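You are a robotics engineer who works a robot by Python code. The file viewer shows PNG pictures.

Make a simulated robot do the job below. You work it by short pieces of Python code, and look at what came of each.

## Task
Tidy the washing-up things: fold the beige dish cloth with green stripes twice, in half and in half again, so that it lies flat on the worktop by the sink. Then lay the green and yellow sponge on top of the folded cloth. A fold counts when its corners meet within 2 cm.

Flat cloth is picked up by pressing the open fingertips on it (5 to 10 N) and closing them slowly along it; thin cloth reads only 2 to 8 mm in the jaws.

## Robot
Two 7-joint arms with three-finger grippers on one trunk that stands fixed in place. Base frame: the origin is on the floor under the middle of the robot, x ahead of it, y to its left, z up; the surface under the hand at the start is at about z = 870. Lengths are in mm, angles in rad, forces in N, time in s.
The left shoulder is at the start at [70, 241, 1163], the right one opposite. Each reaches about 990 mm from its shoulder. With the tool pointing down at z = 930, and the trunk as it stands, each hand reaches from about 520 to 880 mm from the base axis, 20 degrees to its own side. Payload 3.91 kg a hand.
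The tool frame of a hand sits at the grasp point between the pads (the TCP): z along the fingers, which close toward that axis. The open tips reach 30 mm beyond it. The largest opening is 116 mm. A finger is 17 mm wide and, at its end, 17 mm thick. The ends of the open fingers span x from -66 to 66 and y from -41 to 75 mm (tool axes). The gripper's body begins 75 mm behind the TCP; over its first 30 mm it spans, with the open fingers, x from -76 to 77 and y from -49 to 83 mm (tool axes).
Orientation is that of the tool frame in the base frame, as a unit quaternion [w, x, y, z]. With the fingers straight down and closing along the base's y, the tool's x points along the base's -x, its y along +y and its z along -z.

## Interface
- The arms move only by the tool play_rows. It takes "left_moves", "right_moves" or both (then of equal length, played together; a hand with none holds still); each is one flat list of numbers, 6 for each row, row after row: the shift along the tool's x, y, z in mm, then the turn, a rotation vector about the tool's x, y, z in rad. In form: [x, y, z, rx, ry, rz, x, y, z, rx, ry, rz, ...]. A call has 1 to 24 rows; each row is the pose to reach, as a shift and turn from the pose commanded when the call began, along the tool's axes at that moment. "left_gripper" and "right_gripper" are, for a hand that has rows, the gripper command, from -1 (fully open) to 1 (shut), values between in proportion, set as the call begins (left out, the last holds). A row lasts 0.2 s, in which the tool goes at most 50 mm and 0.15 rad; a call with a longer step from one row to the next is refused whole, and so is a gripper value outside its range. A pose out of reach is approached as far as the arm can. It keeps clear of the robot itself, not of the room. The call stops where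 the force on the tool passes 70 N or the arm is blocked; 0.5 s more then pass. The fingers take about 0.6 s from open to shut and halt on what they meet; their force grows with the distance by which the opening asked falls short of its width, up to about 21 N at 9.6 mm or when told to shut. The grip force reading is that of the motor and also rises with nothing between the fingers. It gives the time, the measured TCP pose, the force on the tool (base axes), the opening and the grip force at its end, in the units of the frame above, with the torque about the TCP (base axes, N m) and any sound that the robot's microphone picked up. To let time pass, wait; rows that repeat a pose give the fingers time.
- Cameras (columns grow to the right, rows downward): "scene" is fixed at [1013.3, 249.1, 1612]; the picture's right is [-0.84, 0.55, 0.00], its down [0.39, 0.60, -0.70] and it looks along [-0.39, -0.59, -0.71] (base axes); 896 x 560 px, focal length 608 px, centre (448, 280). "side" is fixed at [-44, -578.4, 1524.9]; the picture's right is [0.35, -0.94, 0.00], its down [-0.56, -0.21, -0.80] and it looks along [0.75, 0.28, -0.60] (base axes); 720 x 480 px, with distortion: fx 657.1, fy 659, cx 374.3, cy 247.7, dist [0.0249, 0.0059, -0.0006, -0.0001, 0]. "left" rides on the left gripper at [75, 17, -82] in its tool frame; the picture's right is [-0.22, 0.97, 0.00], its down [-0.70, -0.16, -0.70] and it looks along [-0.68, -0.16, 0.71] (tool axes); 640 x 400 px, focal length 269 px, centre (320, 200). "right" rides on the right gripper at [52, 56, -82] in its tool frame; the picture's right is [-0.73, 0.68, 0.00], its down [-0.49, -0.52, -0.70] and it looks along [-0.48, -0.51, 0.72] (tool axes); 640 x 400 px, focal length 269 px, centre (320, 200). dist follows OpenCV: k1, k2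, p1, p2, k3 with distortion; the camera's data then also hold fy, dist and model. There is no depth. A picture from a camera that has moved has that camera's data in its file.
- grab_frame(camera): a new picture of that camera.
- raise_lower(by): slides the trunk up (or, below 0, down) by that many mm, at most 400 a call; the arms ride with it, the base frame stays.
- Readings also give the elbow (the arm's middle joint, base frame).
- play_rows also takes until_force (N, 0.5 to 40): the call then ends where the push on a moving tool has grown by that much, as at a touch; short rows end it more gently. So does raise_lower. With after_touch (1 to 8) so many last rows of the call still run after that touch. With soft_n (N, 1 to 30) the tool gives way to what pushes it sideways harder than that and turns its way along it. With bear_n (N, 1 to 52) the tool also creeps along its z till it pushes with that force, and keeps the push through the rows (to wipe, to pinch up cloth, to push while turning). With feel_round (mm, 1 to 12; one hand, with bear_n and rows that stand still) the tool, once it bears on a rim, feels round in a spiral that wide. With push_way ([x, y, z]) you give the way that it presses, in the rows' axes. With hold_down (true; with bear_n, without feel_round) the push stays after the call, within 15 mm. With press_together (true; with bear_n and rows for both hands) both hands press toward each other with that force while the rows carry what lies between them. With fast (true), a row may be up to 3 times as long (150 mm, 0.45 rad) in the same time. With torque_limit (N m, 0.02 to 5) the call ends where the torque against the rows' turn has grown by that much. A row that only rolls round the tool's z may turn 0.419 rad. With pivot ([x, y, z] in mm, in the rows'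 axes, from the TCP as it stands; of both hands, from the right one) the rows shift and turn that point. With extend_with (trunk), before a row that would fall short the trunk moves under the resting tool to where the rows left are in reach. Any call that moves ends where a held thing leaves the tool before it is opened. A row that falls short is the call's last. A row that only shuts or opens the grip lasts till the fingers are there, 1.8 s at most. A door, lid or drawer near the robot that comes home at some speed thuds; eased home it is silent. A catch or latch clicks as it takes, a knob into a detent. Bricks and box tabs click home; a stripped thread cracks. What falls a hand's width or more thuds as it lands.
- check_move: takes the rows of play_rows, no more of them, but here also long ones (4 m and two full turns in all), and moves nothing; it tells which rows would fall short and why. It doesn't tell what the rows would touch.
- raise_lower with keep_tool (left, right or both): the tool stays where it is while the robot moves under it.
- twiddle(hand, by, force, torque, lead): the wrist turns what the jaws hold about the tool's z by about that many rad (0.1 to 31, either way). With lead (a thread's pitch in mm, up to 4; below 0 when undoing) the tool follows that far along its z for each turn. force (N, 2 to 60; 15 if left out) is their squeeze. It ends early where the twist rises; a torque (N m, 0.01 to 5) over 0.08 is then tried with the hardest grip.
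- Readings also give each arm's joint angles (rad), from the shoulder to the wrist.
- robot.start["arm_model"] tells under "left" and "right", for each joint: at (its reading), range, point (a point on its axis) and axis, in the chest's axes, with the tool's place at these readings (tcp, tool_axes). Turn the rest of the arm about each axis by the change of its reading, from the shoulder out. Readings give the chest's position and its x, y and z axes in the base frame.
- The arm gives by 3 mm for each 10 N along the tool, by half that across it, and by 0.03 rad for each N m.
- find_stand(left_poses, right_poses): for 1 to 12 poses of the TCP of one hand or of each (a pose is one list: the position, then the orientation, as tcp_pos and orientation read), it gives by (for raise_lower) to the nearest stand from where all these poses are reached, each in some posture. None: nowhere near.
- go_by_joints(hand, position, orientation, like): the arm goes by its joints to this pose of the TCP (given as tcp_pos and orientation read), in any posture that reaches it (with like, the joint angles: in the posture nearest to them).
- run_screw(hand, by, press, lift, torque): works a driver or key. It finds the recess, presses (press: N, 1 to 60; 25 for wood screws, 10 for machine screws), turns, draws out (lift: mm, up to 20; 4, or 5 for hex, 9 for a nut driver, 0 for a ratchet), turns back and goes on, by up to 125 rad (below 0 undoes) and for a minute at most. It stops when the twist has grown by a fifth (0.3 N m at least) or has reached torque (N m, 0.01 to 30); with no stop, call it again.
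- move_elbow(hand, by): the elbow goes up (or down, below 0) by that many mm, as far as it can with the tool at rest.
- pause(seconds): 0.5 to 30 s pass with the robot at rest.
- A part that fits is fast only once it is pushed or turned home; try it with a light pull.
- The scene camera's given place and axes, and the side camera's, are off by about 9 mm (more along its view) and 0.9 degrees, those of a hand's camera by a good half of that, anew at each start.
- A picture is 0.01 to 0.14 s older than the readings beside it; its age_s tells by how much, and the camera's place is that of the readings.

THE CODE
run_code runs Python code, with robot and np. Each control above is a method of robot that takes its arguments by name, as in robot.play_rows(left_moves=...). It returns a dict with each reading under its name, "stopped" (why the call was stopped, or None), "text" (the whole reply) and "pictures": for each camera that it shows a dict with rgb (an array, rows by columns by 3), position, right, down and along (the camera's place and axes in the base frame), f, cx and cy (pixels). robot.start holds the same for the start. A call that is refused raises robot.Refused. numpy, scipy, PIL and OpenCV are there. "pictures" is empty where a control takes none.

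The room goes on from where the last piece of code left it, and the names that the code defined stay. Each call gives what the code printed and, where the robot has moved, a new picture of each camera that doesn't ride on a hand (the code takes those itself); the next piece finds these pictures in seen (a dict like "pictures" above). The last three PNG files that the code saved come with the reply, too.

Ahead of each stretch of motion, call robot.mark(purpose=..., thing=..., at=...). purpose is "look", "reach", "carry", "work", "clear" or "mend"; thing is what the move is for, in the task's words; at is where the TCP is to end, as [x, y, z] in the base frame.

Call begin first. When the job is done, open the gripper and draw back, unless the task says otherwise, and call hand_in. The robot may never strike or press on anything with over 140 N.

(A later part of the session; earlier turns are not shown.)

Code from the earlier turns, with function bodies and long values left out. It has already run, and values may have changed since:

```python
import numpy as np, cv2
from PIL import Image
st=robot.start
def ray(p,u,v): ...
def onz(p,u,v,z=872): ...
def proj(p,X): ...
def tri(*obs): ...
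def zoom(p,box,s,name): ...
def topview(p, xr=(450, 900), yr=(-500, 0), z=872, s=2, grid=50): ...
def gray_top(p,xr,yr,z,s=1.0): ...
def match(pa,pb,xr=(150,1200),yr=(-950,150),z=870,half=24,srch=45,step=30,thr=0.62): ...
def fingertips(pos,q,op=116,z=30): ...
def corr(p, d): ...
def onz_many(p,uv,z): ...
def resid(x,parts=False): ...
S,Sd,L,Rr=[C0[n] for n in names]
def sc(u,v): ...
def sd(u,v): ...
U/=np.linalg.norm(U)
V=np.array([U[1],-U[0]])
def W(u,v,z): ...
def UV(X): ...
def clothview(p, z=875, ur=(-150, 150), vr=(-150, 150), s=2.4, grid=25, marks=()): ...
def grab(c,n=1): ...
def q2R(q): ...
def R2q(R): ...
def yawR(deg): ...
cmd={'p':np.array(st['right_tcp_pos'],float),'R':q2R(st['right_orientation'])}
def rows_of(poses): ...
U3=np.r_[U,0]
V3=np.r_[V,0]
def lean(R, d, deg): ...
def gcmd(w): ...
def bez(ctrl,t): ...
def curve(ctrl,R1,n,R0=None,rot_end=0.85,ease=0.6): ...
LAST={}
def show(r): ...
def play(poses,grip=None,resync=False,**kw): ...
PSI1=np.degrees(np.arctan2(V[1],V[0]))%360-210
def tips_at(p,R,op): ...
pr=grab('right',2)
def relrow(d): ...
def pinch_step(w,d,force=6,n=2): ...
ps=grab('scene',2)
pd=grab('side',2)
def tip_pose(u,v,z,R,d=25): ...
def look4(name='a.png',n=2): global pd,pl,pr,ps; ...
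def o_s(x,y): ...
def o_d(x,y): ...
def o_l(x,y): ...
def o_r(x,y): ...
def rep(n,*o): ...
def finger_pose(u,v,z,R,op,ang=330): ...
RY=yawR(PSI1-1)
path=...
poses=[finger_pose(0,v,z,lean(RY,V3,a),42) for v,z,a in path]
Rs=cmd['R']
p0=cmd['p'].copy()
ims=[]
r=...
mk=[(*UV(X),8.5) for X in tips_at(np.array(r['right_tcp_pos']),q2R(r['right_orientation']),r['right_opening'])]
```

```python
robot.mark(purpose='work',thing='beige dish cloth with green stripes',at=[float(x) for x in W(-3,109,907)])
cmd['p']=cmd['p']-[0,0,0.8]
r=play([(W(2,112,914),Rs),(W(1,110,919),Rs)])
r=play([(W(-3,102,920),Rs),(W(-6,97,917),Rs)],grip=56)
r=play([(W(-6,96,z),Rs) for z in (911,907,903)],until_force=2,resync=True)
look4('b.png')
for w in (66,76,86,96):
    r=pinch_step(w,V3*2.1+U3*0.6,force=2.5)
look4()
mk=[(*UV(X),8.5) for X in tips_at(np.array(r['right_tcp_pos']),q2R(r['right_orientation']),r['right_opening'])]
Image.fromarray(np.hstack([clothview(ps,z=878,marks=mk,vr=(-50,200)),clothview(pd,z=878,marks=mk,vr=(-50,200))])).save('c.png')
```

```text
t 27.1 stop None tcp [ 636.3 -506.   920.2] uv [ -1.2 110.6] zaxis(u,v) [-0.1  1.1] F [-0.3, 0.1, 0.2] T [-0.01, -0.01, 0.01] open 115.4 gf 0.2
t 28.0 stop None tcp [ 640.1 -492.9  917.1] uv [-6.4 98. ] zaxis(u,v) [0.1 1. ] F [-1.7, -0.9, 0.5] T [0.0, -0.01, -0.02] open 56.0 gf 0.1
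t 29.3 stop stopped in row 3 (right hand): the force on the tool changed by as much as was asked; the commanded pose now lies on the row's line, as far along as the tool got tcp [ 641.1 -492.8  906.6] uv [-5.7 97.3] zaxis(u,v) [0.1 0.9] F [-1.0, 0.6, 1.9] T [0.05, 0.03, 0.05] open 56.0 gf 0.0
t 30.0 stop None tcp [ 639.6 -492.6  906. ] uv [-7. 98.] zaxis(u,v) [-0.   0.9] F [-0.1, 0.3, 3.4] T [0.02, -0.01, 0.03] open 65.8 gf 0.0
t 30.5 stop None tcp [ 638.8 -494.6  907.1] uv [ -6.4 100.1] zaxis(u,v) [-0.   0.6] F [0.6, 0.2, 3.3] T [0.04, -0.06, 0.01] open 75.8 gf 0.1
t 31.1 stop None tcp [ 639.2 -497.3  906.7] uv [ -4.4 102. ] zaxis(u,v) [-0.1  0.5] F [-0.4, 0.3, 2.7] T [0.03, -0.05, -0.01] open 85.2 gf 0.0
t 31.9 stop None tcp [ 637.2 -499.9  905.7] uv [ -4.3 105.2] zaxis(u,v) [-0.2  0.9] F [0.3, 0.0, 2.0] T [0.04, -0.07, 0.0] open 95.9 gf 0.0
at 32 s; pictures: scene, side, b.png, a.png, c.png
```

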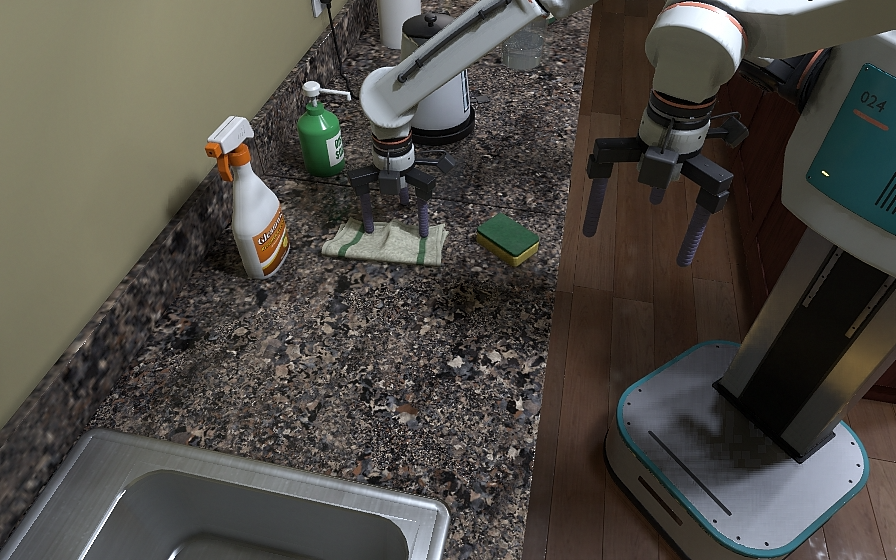

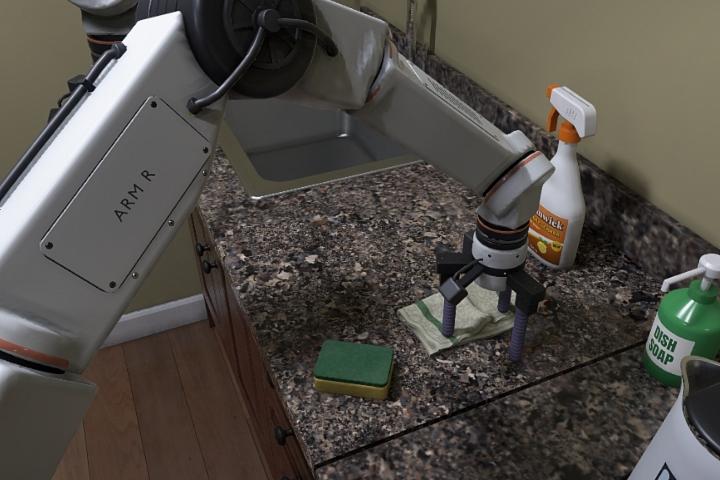

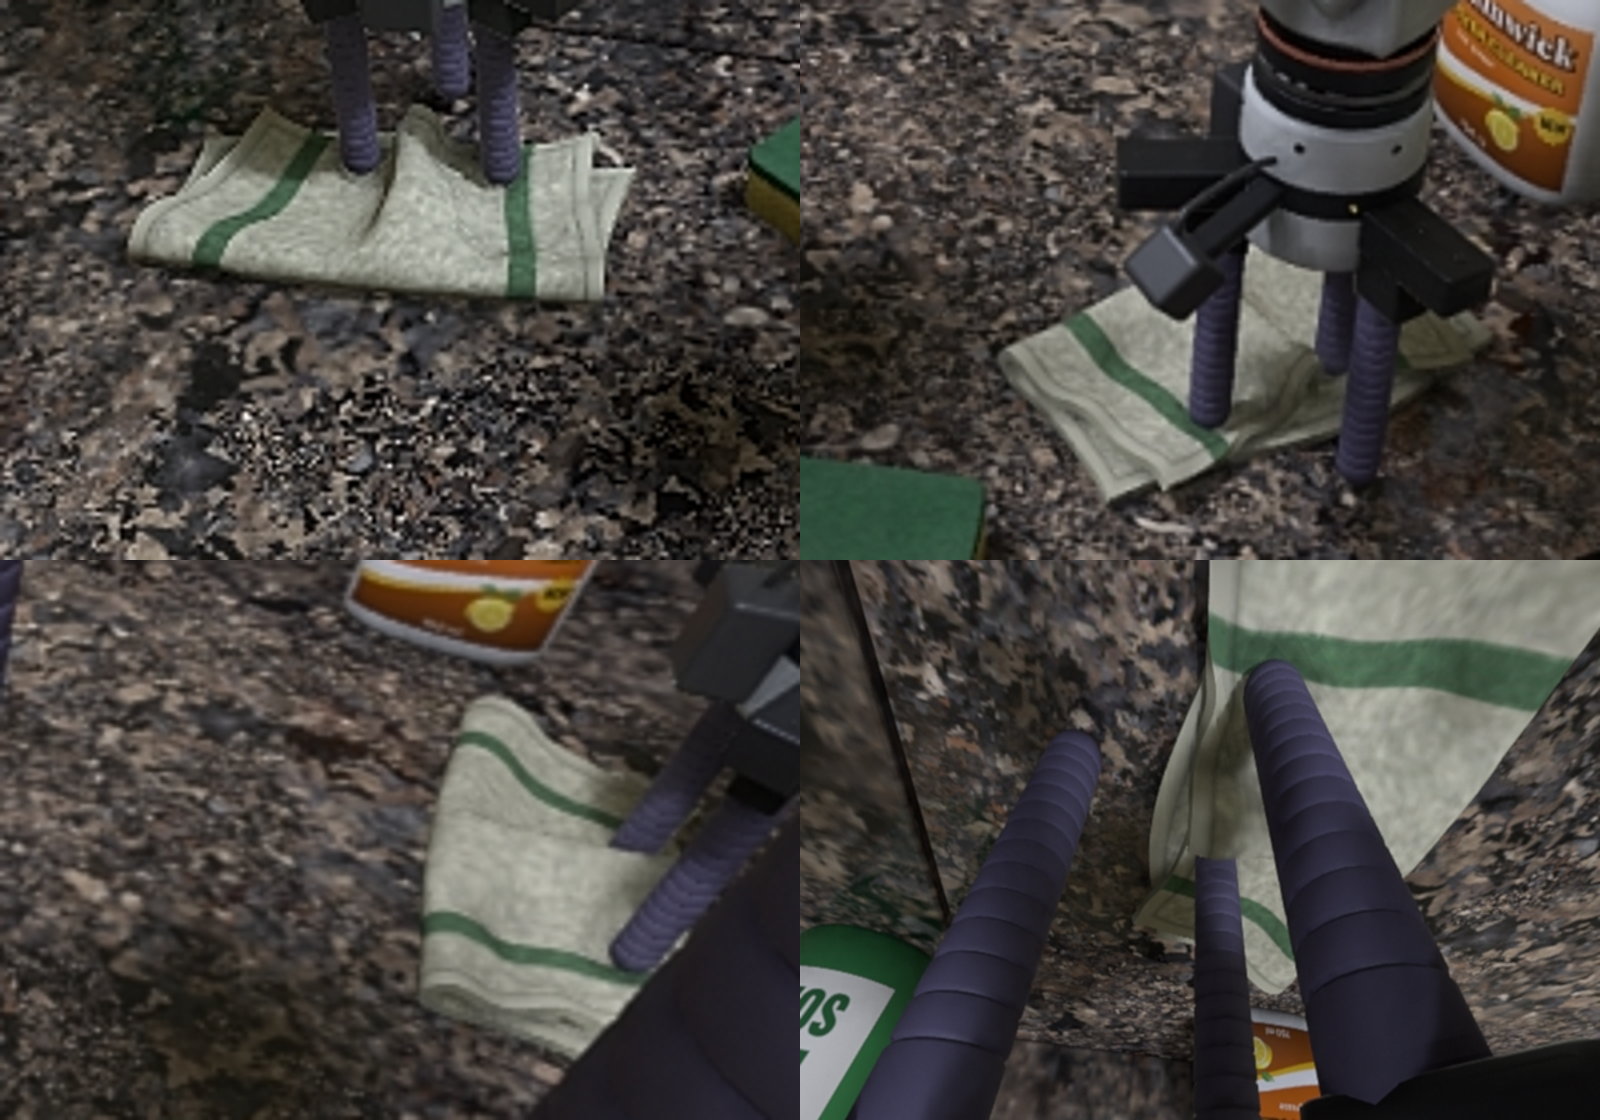

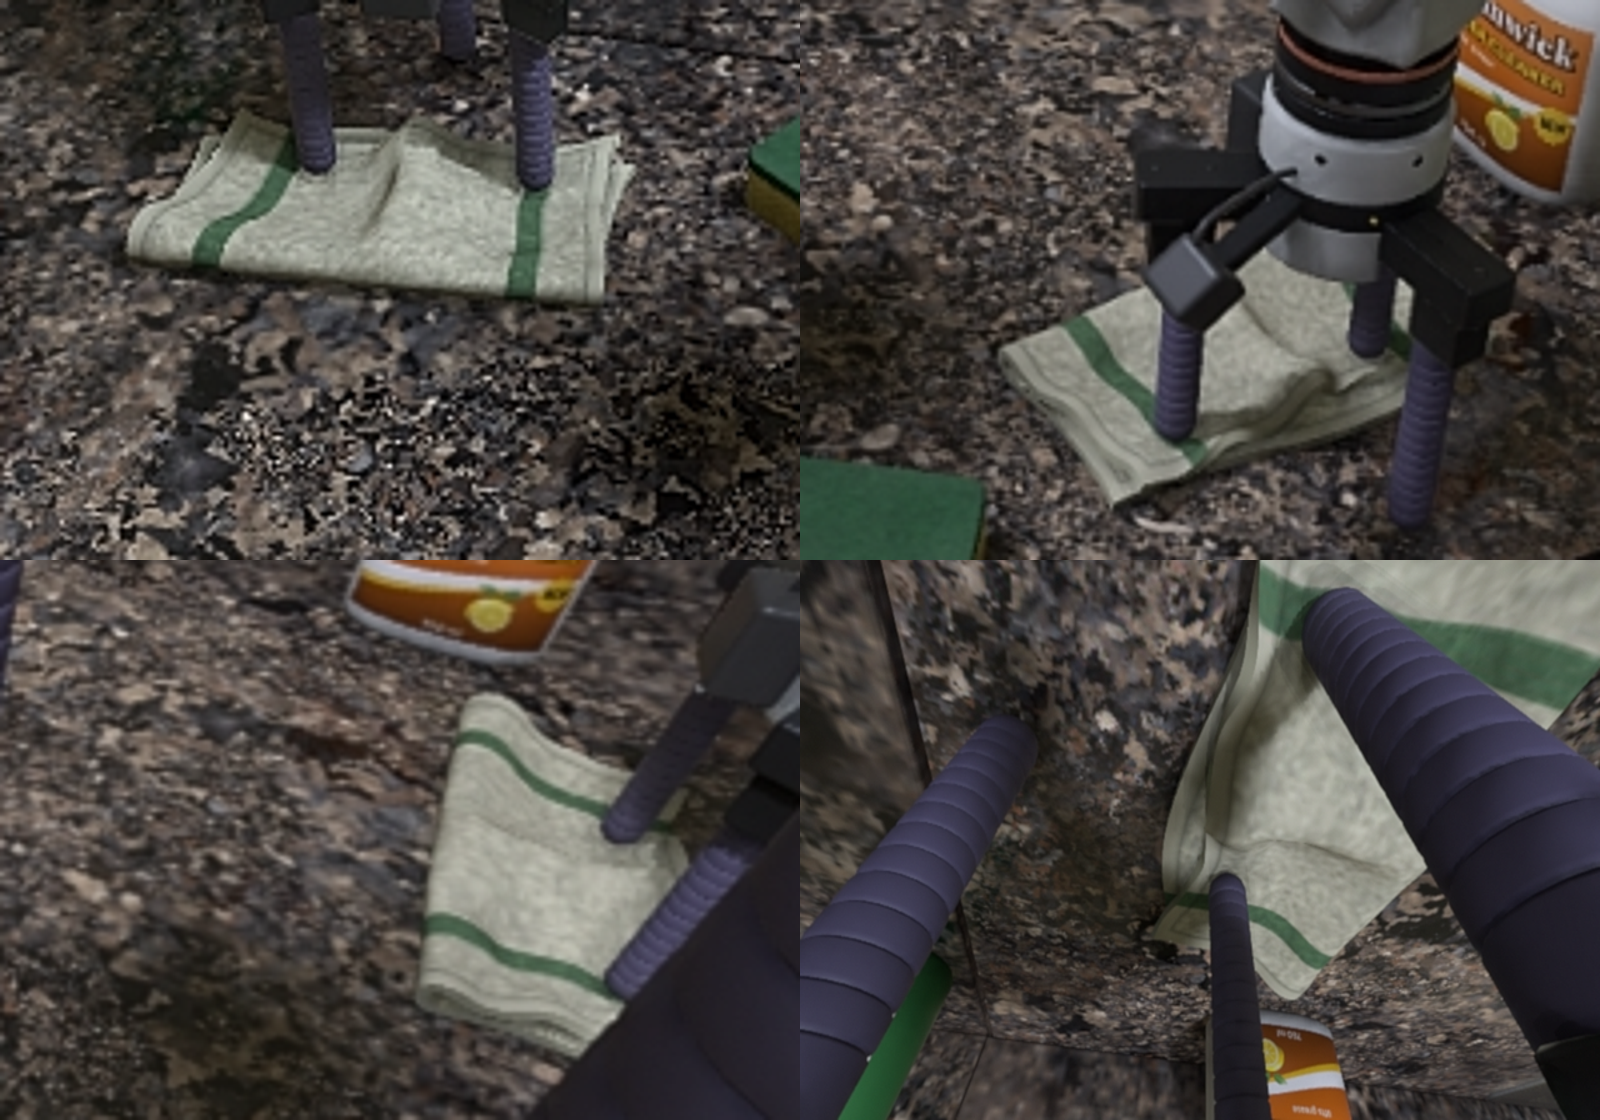

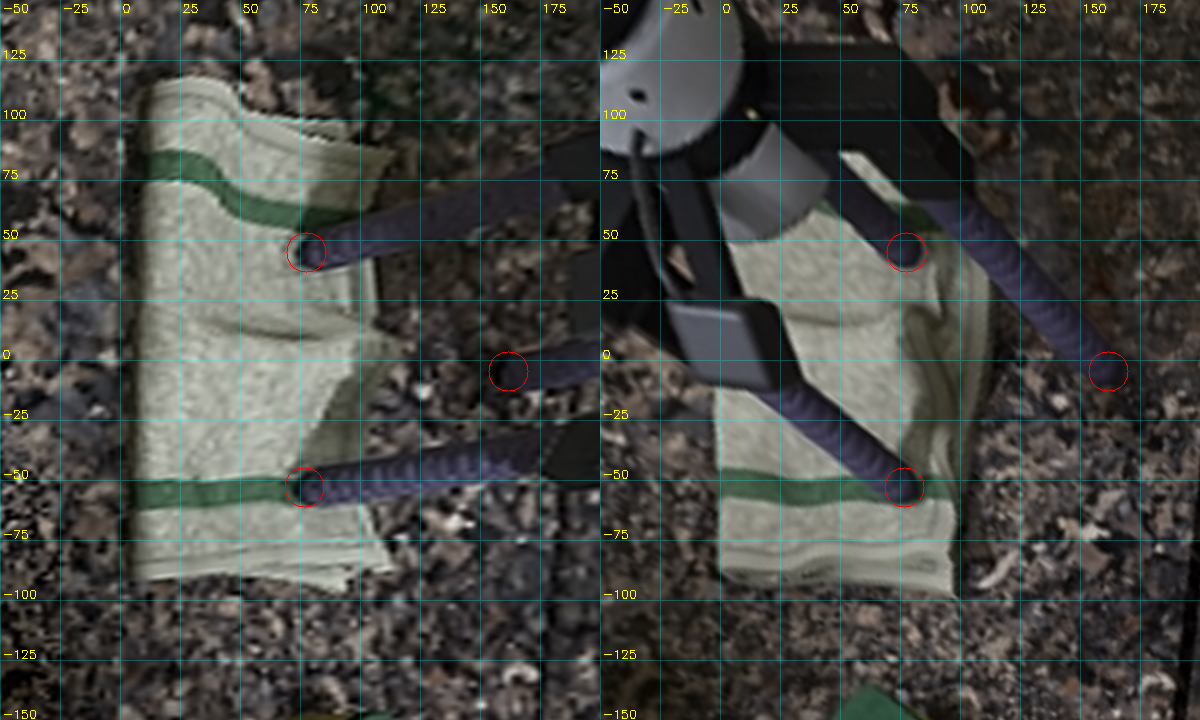

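```python
for w in (103,110,116):
    r=pinch_step(w,V3*1.0+U3*0.3,force=2.5)
look4()
mk=[(*UV(X),8.5) for X in tips_at(np.array(r['right_tcp_pos']),q2R(r['right_orientation']),r['right_opening'])]
Image.fromarray(np.hstack([clothview(ps,z=878,marks=mk,vr=(-50,200)),clothview(pd,z=878,marks=mk,vr=(-50,200))])).save('c.png')
```

```text
t 32.5 stop None tcp [ 637.3 -501.   906.5] uv [ -3.5 106. ] zaxis(u,v) [-0.2  0.7] F [0.7, 1.3, 1.1] T [0.03, -0.03, -0.01] open 102.3 gf 0.0
t 33.2 stop None tcp [ 637.  -501.5  906.6] uv [ -3.5 106.6] zaxis(u,v) [-0.4  0.7] F [0.9, 0.3, 2.0] T [0.06, -0.15, -0.01] open 109.5 gf 0.0
t 34.0 stop None tcp [ 636.2 -502.2  907.3] uv [ -3.6 107.7] zaxis(u,v) [-0.3  1.1] F [-0.4, 0.1, 3.3] T [0.05, -0.06, 0.04] open 115.7 gf 0.0
at 34 s; pictures: scene, side, a.png, c.png
```

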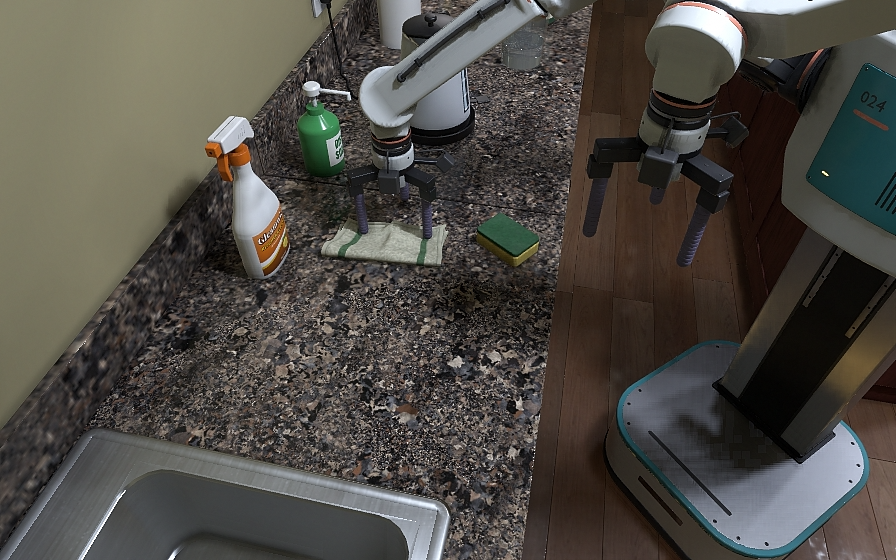

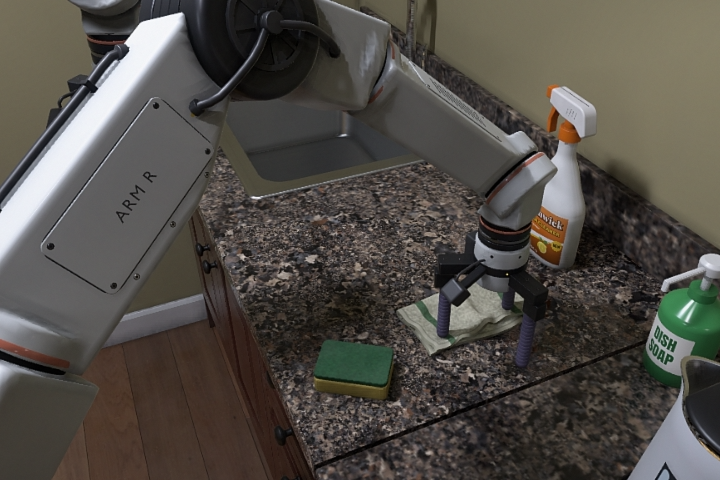

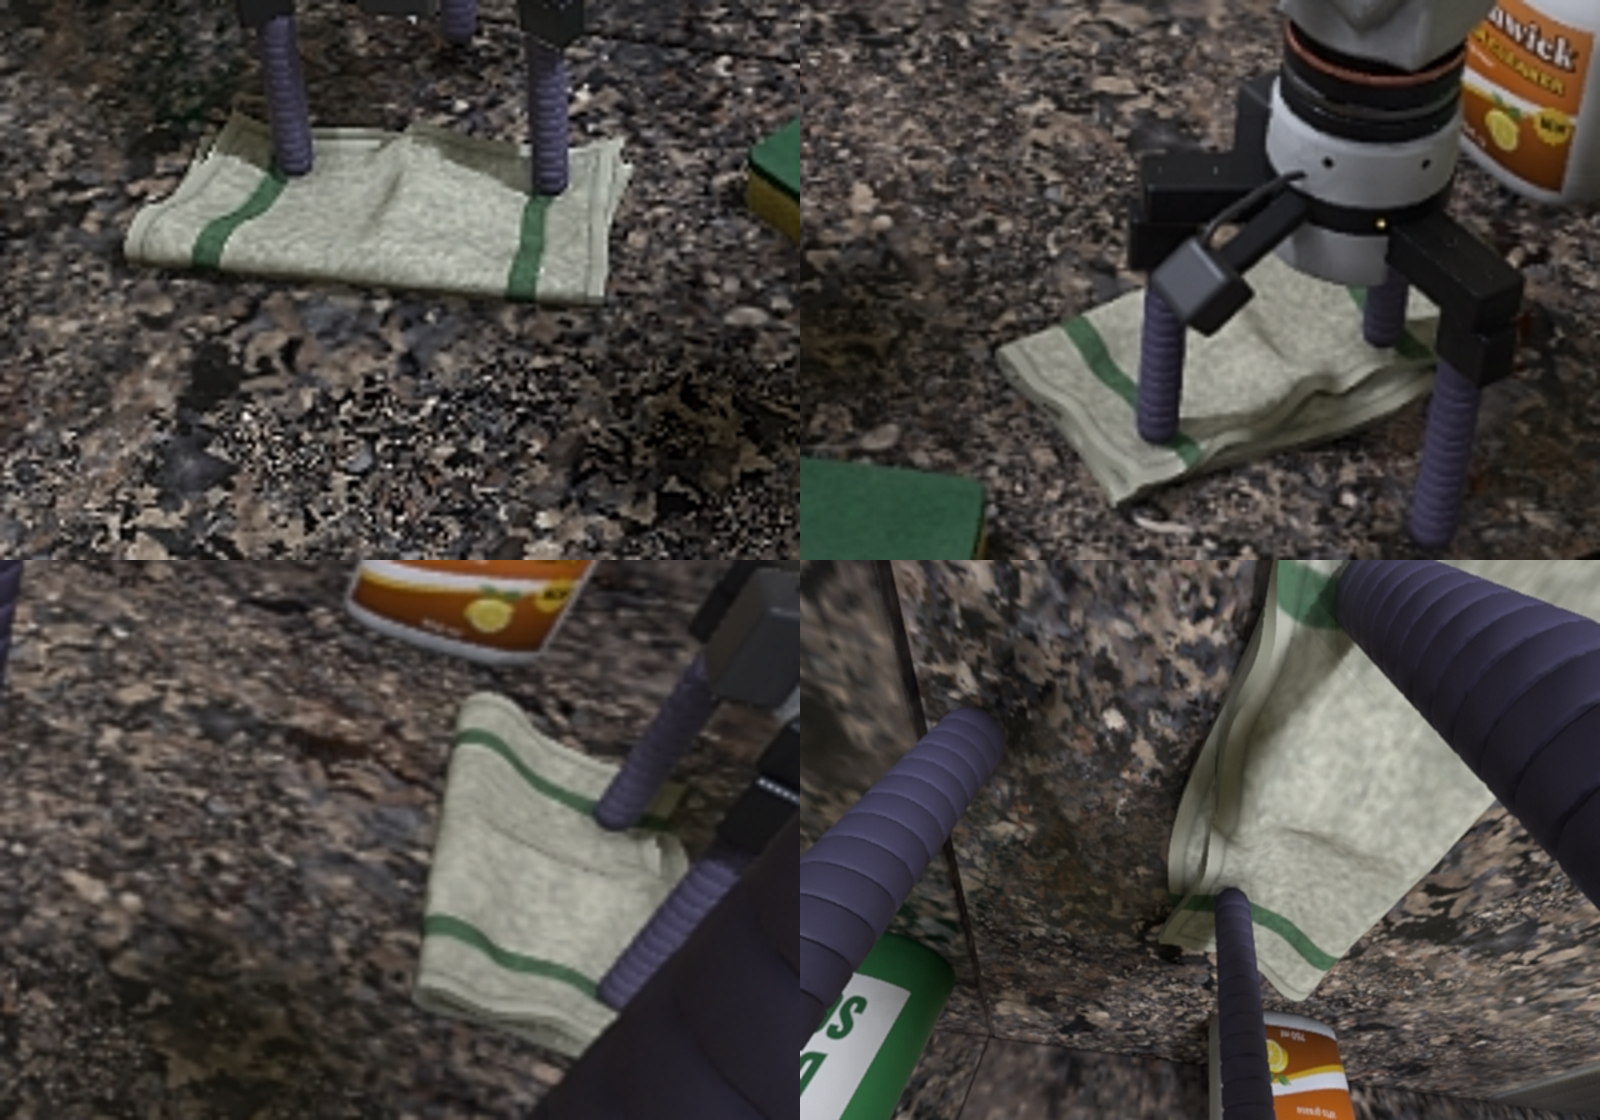

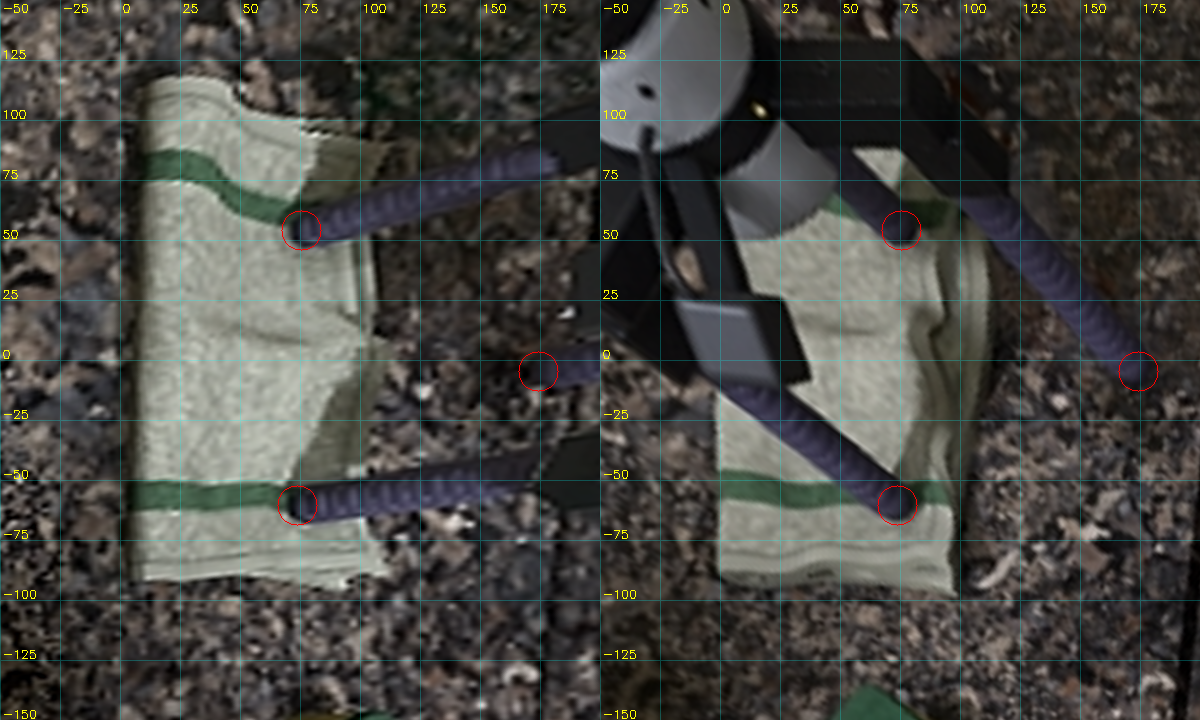

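```python
def on_v(p,x,y,v):
    o,d=ray(p,x,y);t=(v-UV(o)[1])/(d[:2]@V);X=o+t*d;return UV(X).round(1),X[2].round(1)
for x,y in ((180+440/4,60+760/4),(180+420/4,60+660/4),(180+398/4,60+570/4),(180+340/4,60+500/4),(180+285/4,60+420/4),(180+296/4,60+295/4),(180+262/4,60+232/4)):
    print([on_v(S,x,y,v) for v in (0,20)])
print('label corners')
rep('tl',(S,180+291/4,60+708/4),(L,40+634/5,230+386/5))
rep('bl',(S,180+337/4,60+863/4),(L,40+712/5,230+205/5))
rep('tr',(L,40+366/5,230+325/5),(Rr,440+186/4,190+273/4))
rep('br',(L,40+476/5,230+138/5),(Rr,440+105/4,190+122/4))
def hand_pts(p,R):
    P=[]
    for a in np.radians([90,210,330]):
        e=np.array([np.cos(a),np.sin(a),0]);t=np.array([-np.sin(a),np.cos(a),0])
        for rr in (87,):
            for w in (-14,14):
                for z in (-97,-119): P.append(rr*e+w*t+[0,0,z])
    return p+R.apply(np.array(P))
def overlay(pic,pts,box,s):
    im=np.array(Image.fromarray(pic['rgb'][box[1]:box[3],box[0]:box[2]]).resize(((box[2]-box[0])*s,(box[3]-box[1])*s),Image.BICUBIC))
    for q in proj(pic,pts): cv2.circle(im,(int((q[0]-box[0])*s),int((q[1]-box[1])*s)),2,(255,0,0),-1)
    return im
r=LAST['r'];p=np.array(r['right_tcp_pos']);R=q2R(r['right_orientation'])
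wr=p-225*R.apply([0,0,1])
ring=np.array([wr+50*(np.cos(a)*U3+np.sin(a)*V3) for a in np.linspace(0,6.28,24)])
pts=np.vstack([hand_pts(p,R),ring,[wr]])
Image.fromarray(np.hstack([overlay(ps,pts,(320,50,480,260),4),overlay(pd,pts,(420,110,590,320),4)])).save('a.png')
Image.fromarray(overlay(Sd,hand_pts(np.array(st['right_tcp_pos']),q2R(st['right_orientation'])),(370,130,610,330),5)).save('b.png')
```

```text
[(array([164.,   0.]), np.float64(895.5)), (array([173.7,  20. ]), np.float64(875.6))]
[(array([161.4,   0. ]), np.float64(951.8)), (array([171.,  20.]), np.float64(933.4))]
[(array([160.9,  -0. ]), np.float64(998.6)), (array([170.4,  20. ]), np.float64(981.6))]
[(array([176.8,  -0. ]), np.float64(1031.6)), (array([186.8,  20. ]), np.float64(1015.5))]
[(array([189.7,  -0. ]), np.float64(1067.7)), (array([200.1,  20. ]), np.float64(1052.6))]
[(array([172.3,  -0. ]), np.float64(1122.8)), (array([182.2,  20. ]), np.float64(1109.2))]
[(array([178.5,   0. ]), np.float64(1147.8)), (array([188.5,  20. ]), np.float64(1134.9))]
label corners
tl uv [193.8 -51.9] z 969.1 err [0.4 0.4]
bl uv [194.4 -53.1] z 884.6 err [0.2 0.2]
tr uv [180.4  43.8] z 969.9 err [0.3 0.3]
br uv [181.7  43.8] z 884.9 err [0.1 0.1]
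at 34 s; pictures: a.png, b.png
```

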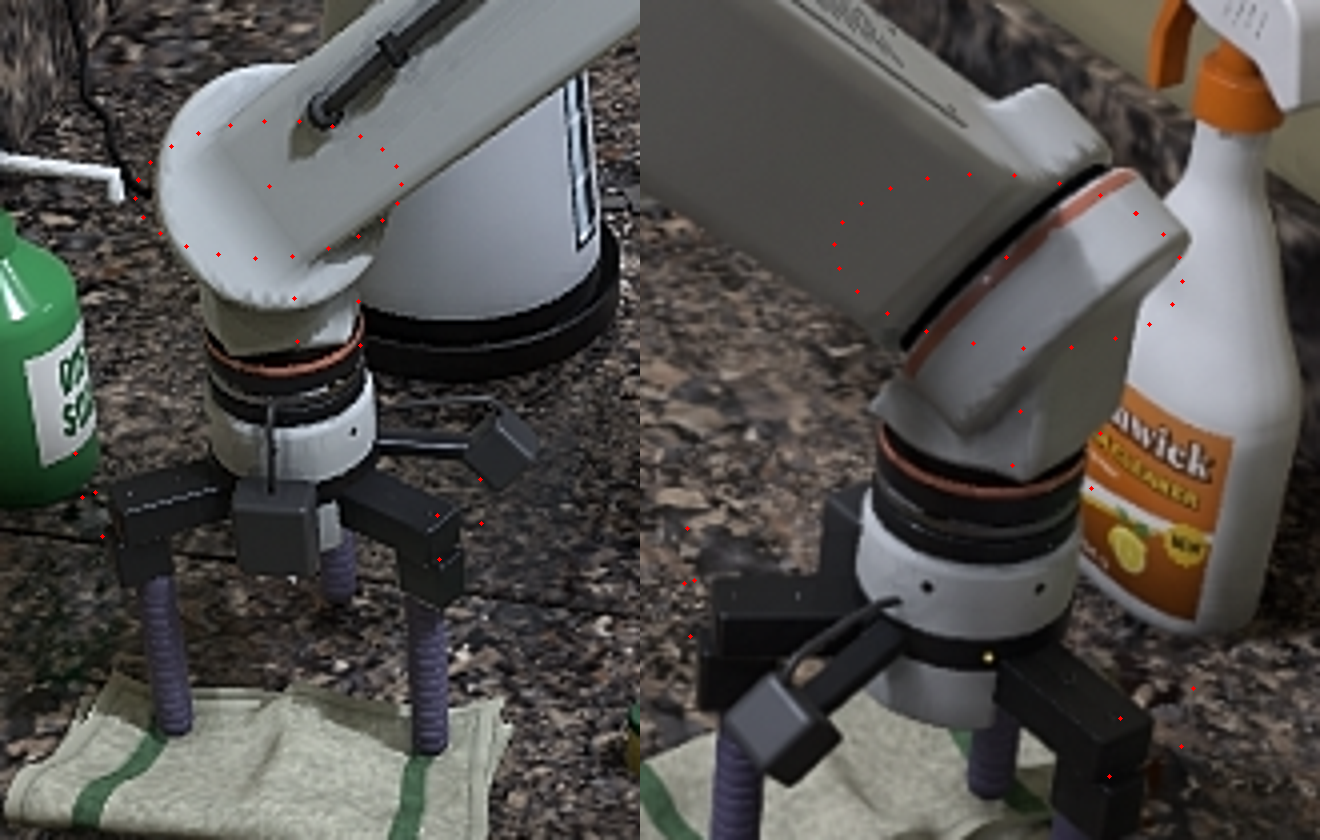

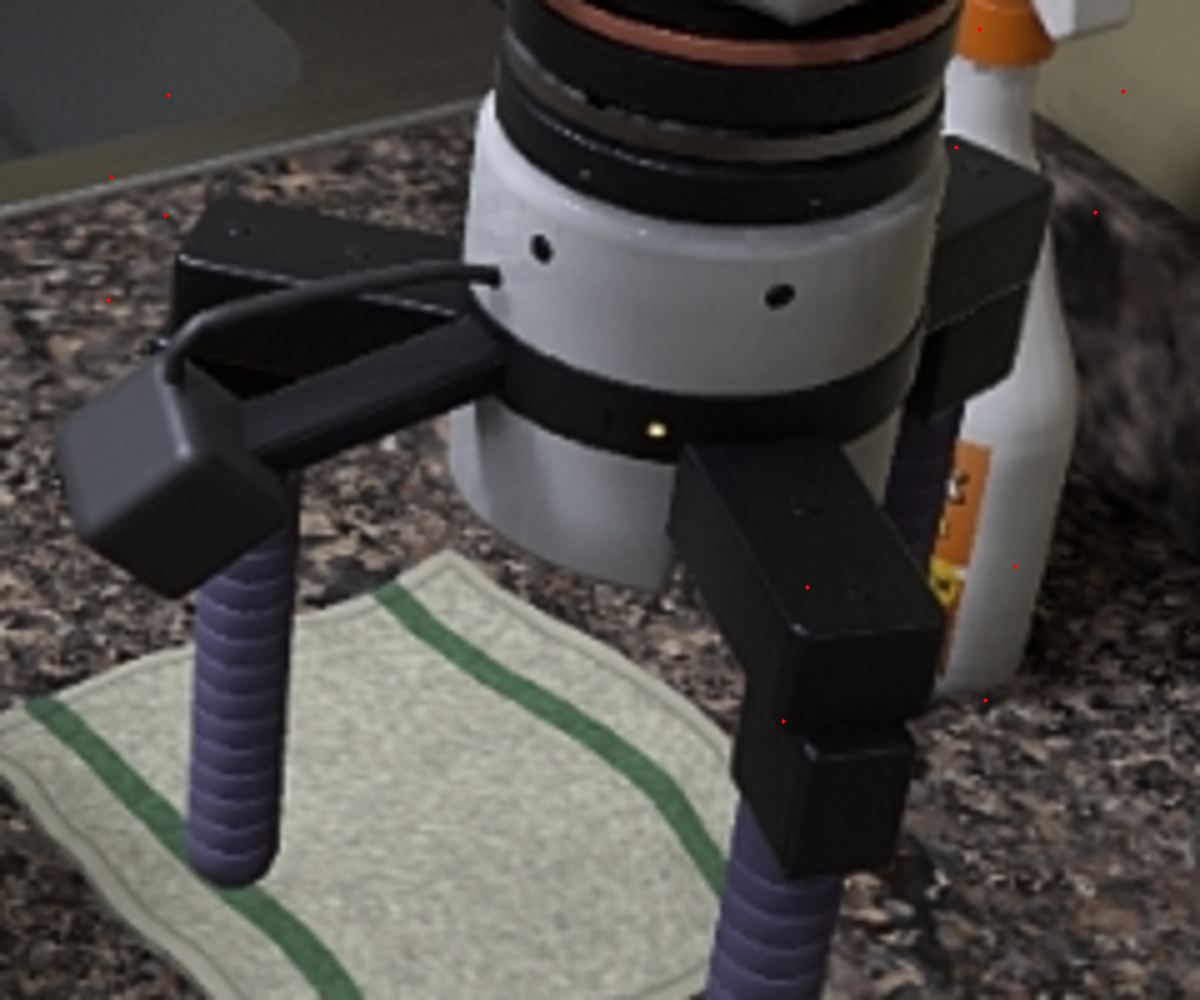

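```python
PSI2=np.degrees(np.arctan2(-U[1],-U[0]))-90
RY2=yawR(PSI2-8)
OUT=-RY2.apply([0,1,0]);print('outward uv',OUT@U3,OUT@V3)
RG2=lean(RY2,OUT,4.5)
pH,_=finger_pose(64,47,898,RG2,54,ang=90)
print(UV(pH),pH[2],[(UV(X).round(1),(X[2]-8.5).round(1)) for X in tips_at(pH,RG2,54)])
print(robot.check_move(right_moves=rows_of([(pH,RG2),(pH-[0,0,15],RG2),finger_pose(65,47,884,lean(RY2,OUT,11),16,ang=90)]))['text'])
robot.mark(purpose='reach',thing='beige dish cloth with green stripes',at=[float(x) for x in pH-[0,0,14]])
cmd['p']=cmd['p']-[0,0,0.8]
r=play([(W(-3.5,107.5,915),Rs),(W(0,105,924),Rs)])
poses=curve([cmd['p'],W(25,90,940),W(85,55,940),pH],RG2,7)
r=play(poses,grip=54)
look4()
mk=[(*UV(X),8.5) for X in tips_at(np.array(r['right_tcp_pos']),q2R(r['right_orientation']),r['right_opening'])]
print(np.round(mk,1))
Image.fromarray(np.hstack([clothview(q,z=879,marks=mk,vr=(-40,160)) for q in (ps,pd,pr)])).save('c.png')
```

```text
outward uv 0.9902680687415701 0.13917310096006574
[100.71660085  52.16018173] 916.6484247769238 [(array([64., 47.]), np.float64(889.5)), (array([120.8,  23.9]), np.float64(885.3)), (array([112.3,  84.8]), np.float64(885.3))]
every row is in reach
t 34.7 stop None tcp [ 640.2 -503.1  922.9] uv [  0.  105.9] zaxis(u,v) [-0.4  1.2] F [0.6, -1.1, -0.1] T [0.01, 0.02, 0.0] open 115.9 gf 0.0
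t 37.1 stop None tcp [ 751.7 -523.2  913.6] uv [99.6 51.7] zaxis(u,v) [-4.5 -1. ] F [-0.1, -0.1, 0.4] T [0.0, -0.01, 0.02] open 54.2 gf 0.0
[[ 62.8  46.4   8.5]
 [119.8  23.3   8.5]
 [111.2  84.4   8.5]]
at 37 s; pictures: scene, side, a.png, c.png
```

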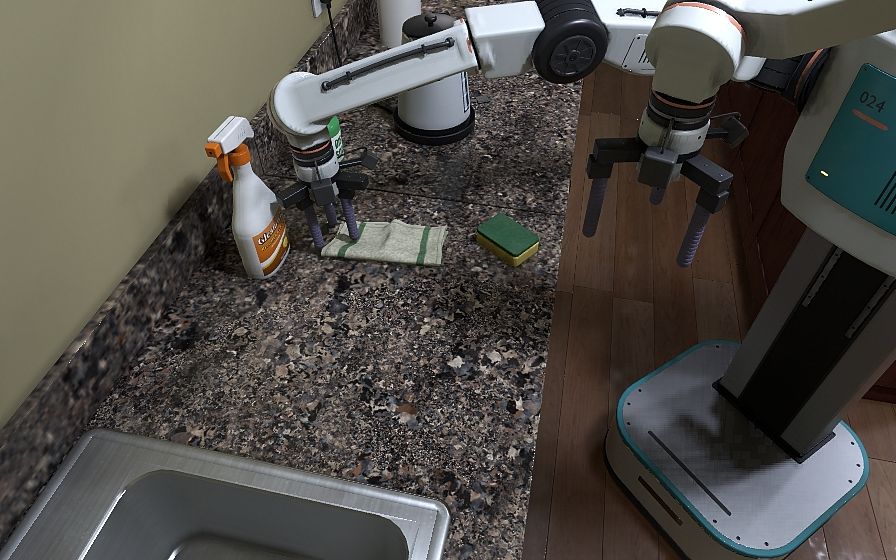

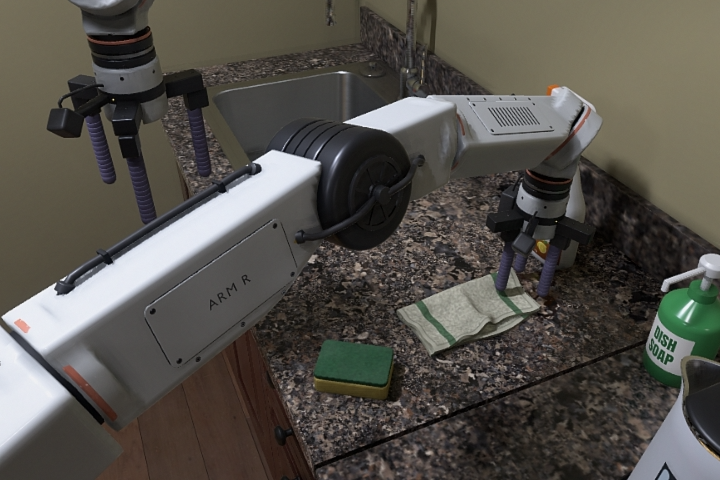

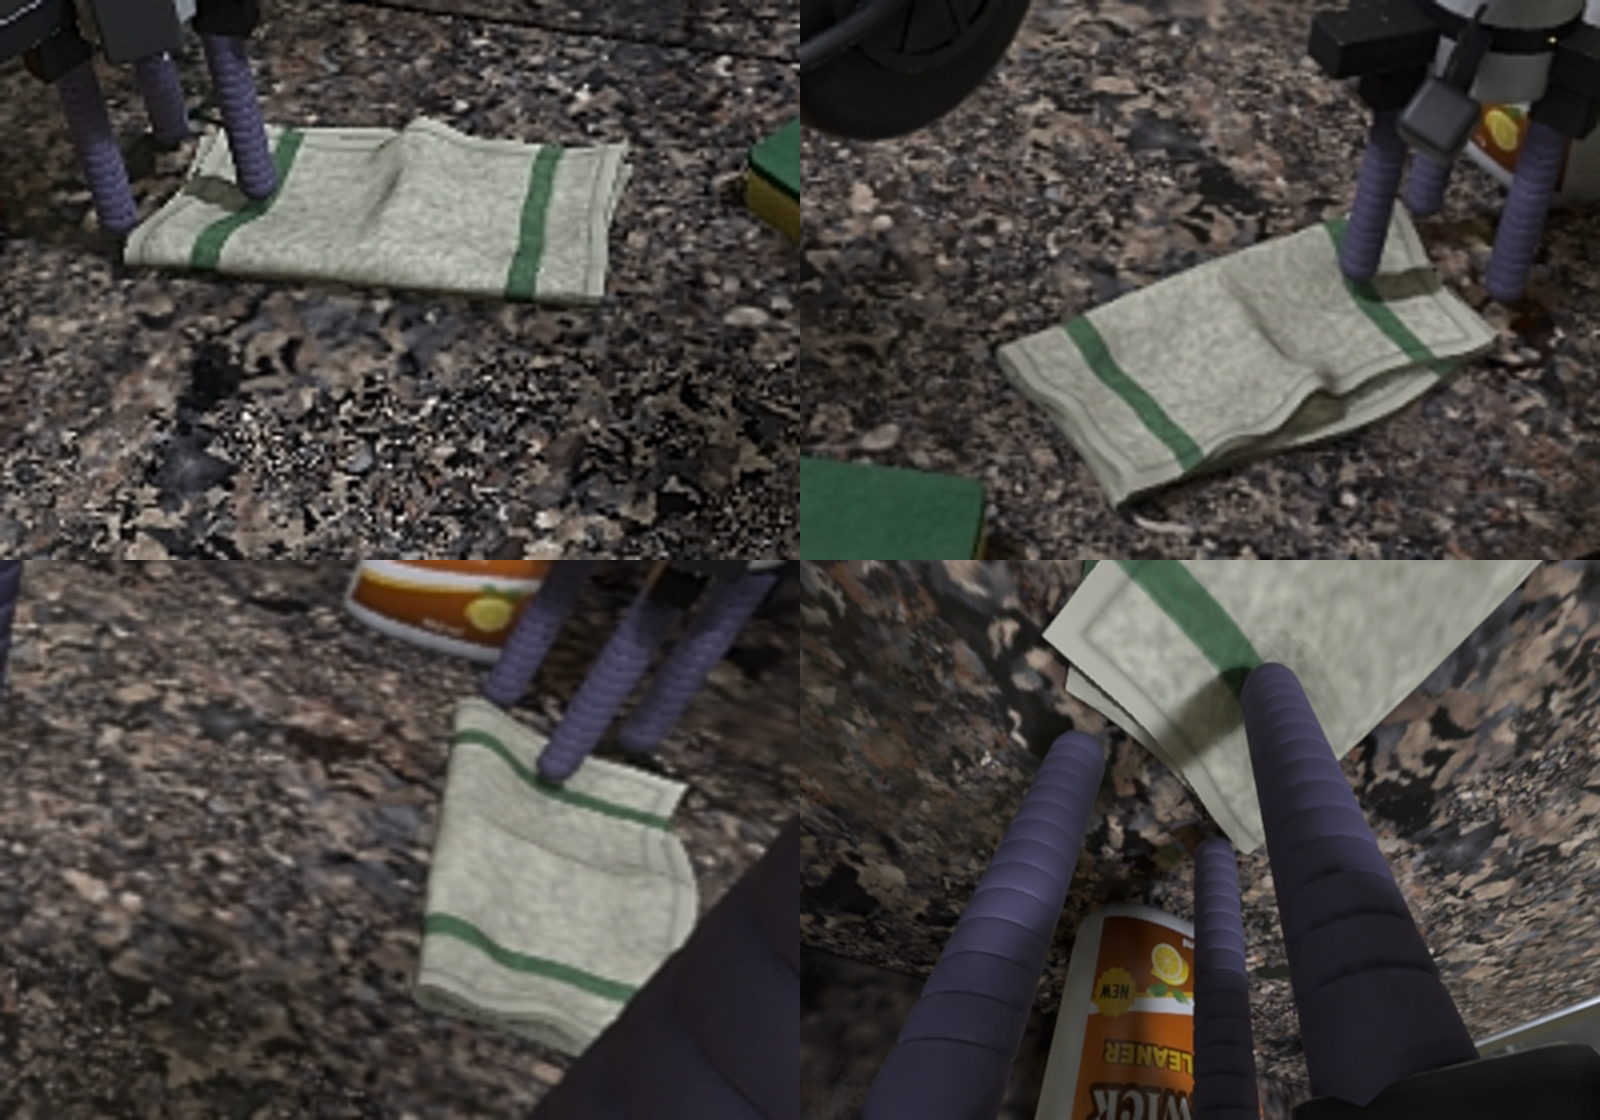

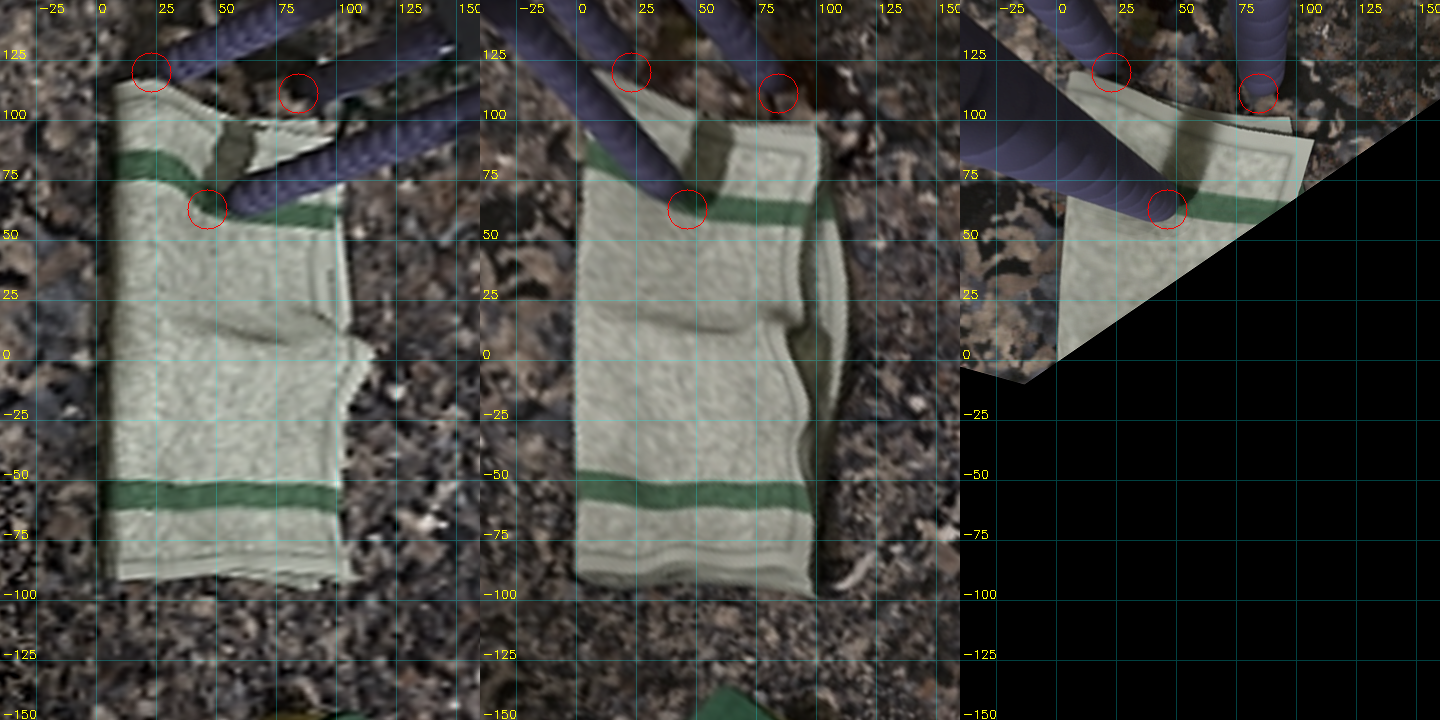

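```python
def shift(a,b,box):
    A=cv2.cvtColor(np.ascontiguousarray(a[box[1]:box[3],box[0]:box[2]]),cv2.COLOR_RGB2GRAY).astype(np.float32)
    B=cv2.cvtColor(np.ascontiguousarray(b[box[1]:box[3],box[0]:box[2]]),cv2.COLOR_RGB2GRAY).astype(np.float32)
    return np.round(cv2.phaseCorrelate(A,B)[0],2)
print('bottle head shift px',shift(S['rgb'],ps['rgb'],(200,110,262,190)))
rep('A',o_s(628,144),o_d(1121,503))
rep('B',o_r(1042,636),o_d(1499,336))
rep('C',o_r(1066,692),o_s(203,136))
rep('Mfar',o_s(124,262),o_l(458,699))
rep('Mnear',o_s(604,302),o_d(998,352))
zoom(ps,(220,150,380,290),7,'a.png')
print(LAST['r']['right_joint angles'],LAST['r']['right_elbow'],LAST['r']['chest position'])
```

```text
bottle head shift px [ 0.02 -0.  ]
A uv [-94.5 101.2] z 882.4 err [2.3 2.3]
B uv [ 89.4 106.4] z 886.7 err [0.5 0.5]
C uv [102.4  96.8] z 875.5 err [1.1 1.1]
Mfar uv [114.4   6.5] z 882.9 err [1.3 1.3]
Mnear uv [-91.9   3.7] z 881.3 err [0.7 0.7]
[1.834, 0.339, -0.284, 0.55, 0.71, -1.611, -0.742] [411.0, -372.6, 1222.8] [5.4, -1.9, 1164.0]
at 37 s; pictures: a.png
```

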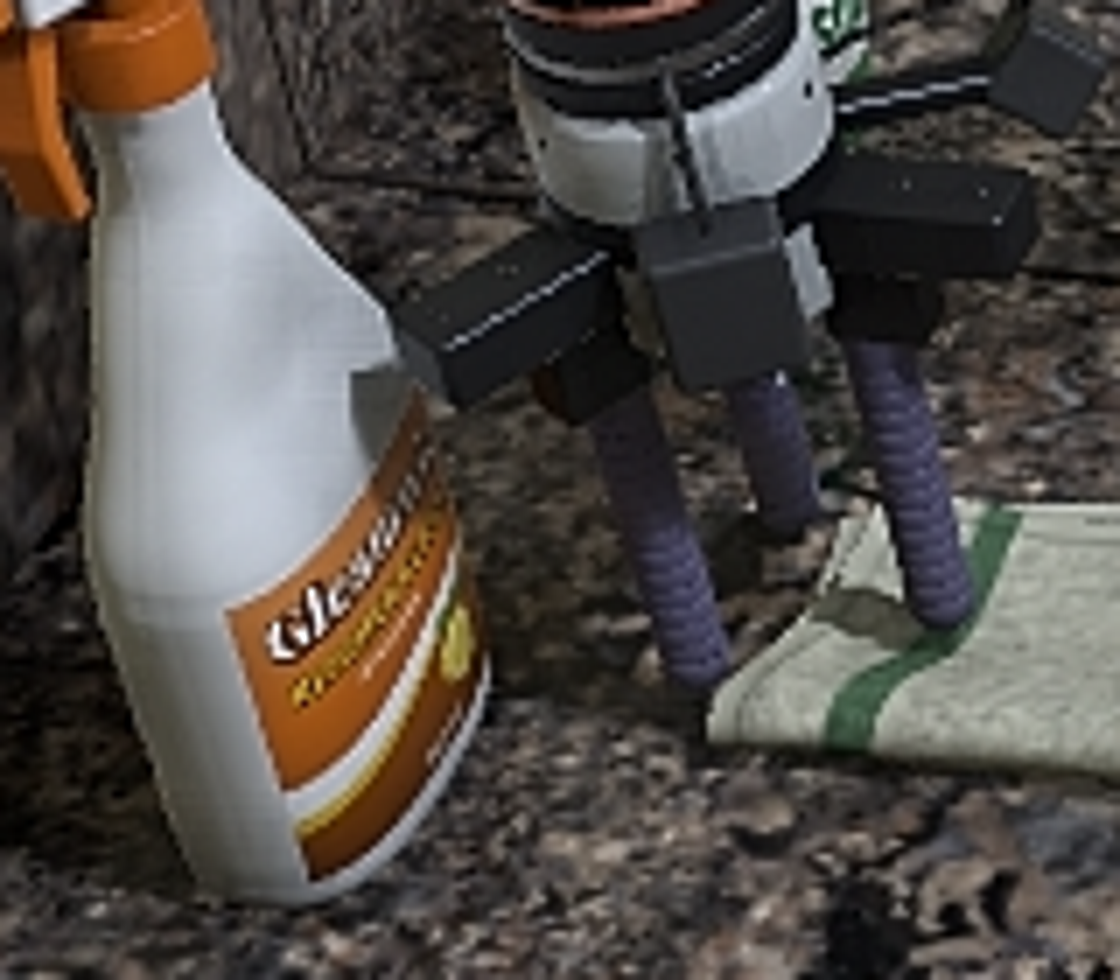

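```python
pG=pH+U3*1.5
r=play([(np.r_[pG[:2],z],RG2) for z in (911,906,902,898)],until_force=3,resync=True)
print(r['text'].splitlines()[-1])
print([(UV(X).round(1),(X[2]-8.5).round(1)) for X in tips_at(np.array(r['right_tcp_pos']),q2R(r['right_orientation']),r['right_opening'])])
ps=grab('scene',2);print('bottle head shift px',shift(S['rgb'],ps['rgb'],(200,110,262,190)))
Image.fromarray(grab('right',2)['rgb']).resize((1280,800),Image.BICUBIC).save('a.png')
```

```text
t 38.6 stop stopped in row 4 (right hand): the force on the tool changed by as much as was asked; the commanded pose now lies on the row's line, as far along as the tool got tcp [ 752.2 -525.5  902. ] uv [101.4  53.2] zaxis(u,v) [-4.6 -1. ] F [0.8, -0.8, 1.6] T [0.06, 0.02, -0.03] open 54.2 gf 0.0
stopped in row 4 (right hand): the force on the tool changed by as much as was asked; the commanded pose now lies on the row's line, as far along as the tool got
[(array([64.5, 48. ]), np.float64(875.0)), (array([121.5,  24.7]), np.float64(870.8)), (array([113.1,  85.8]), np.float64(870.4))]
bottle head shift px [ 0.04 -0.01]
at 39 s; pictures: scene, side, a.png
```

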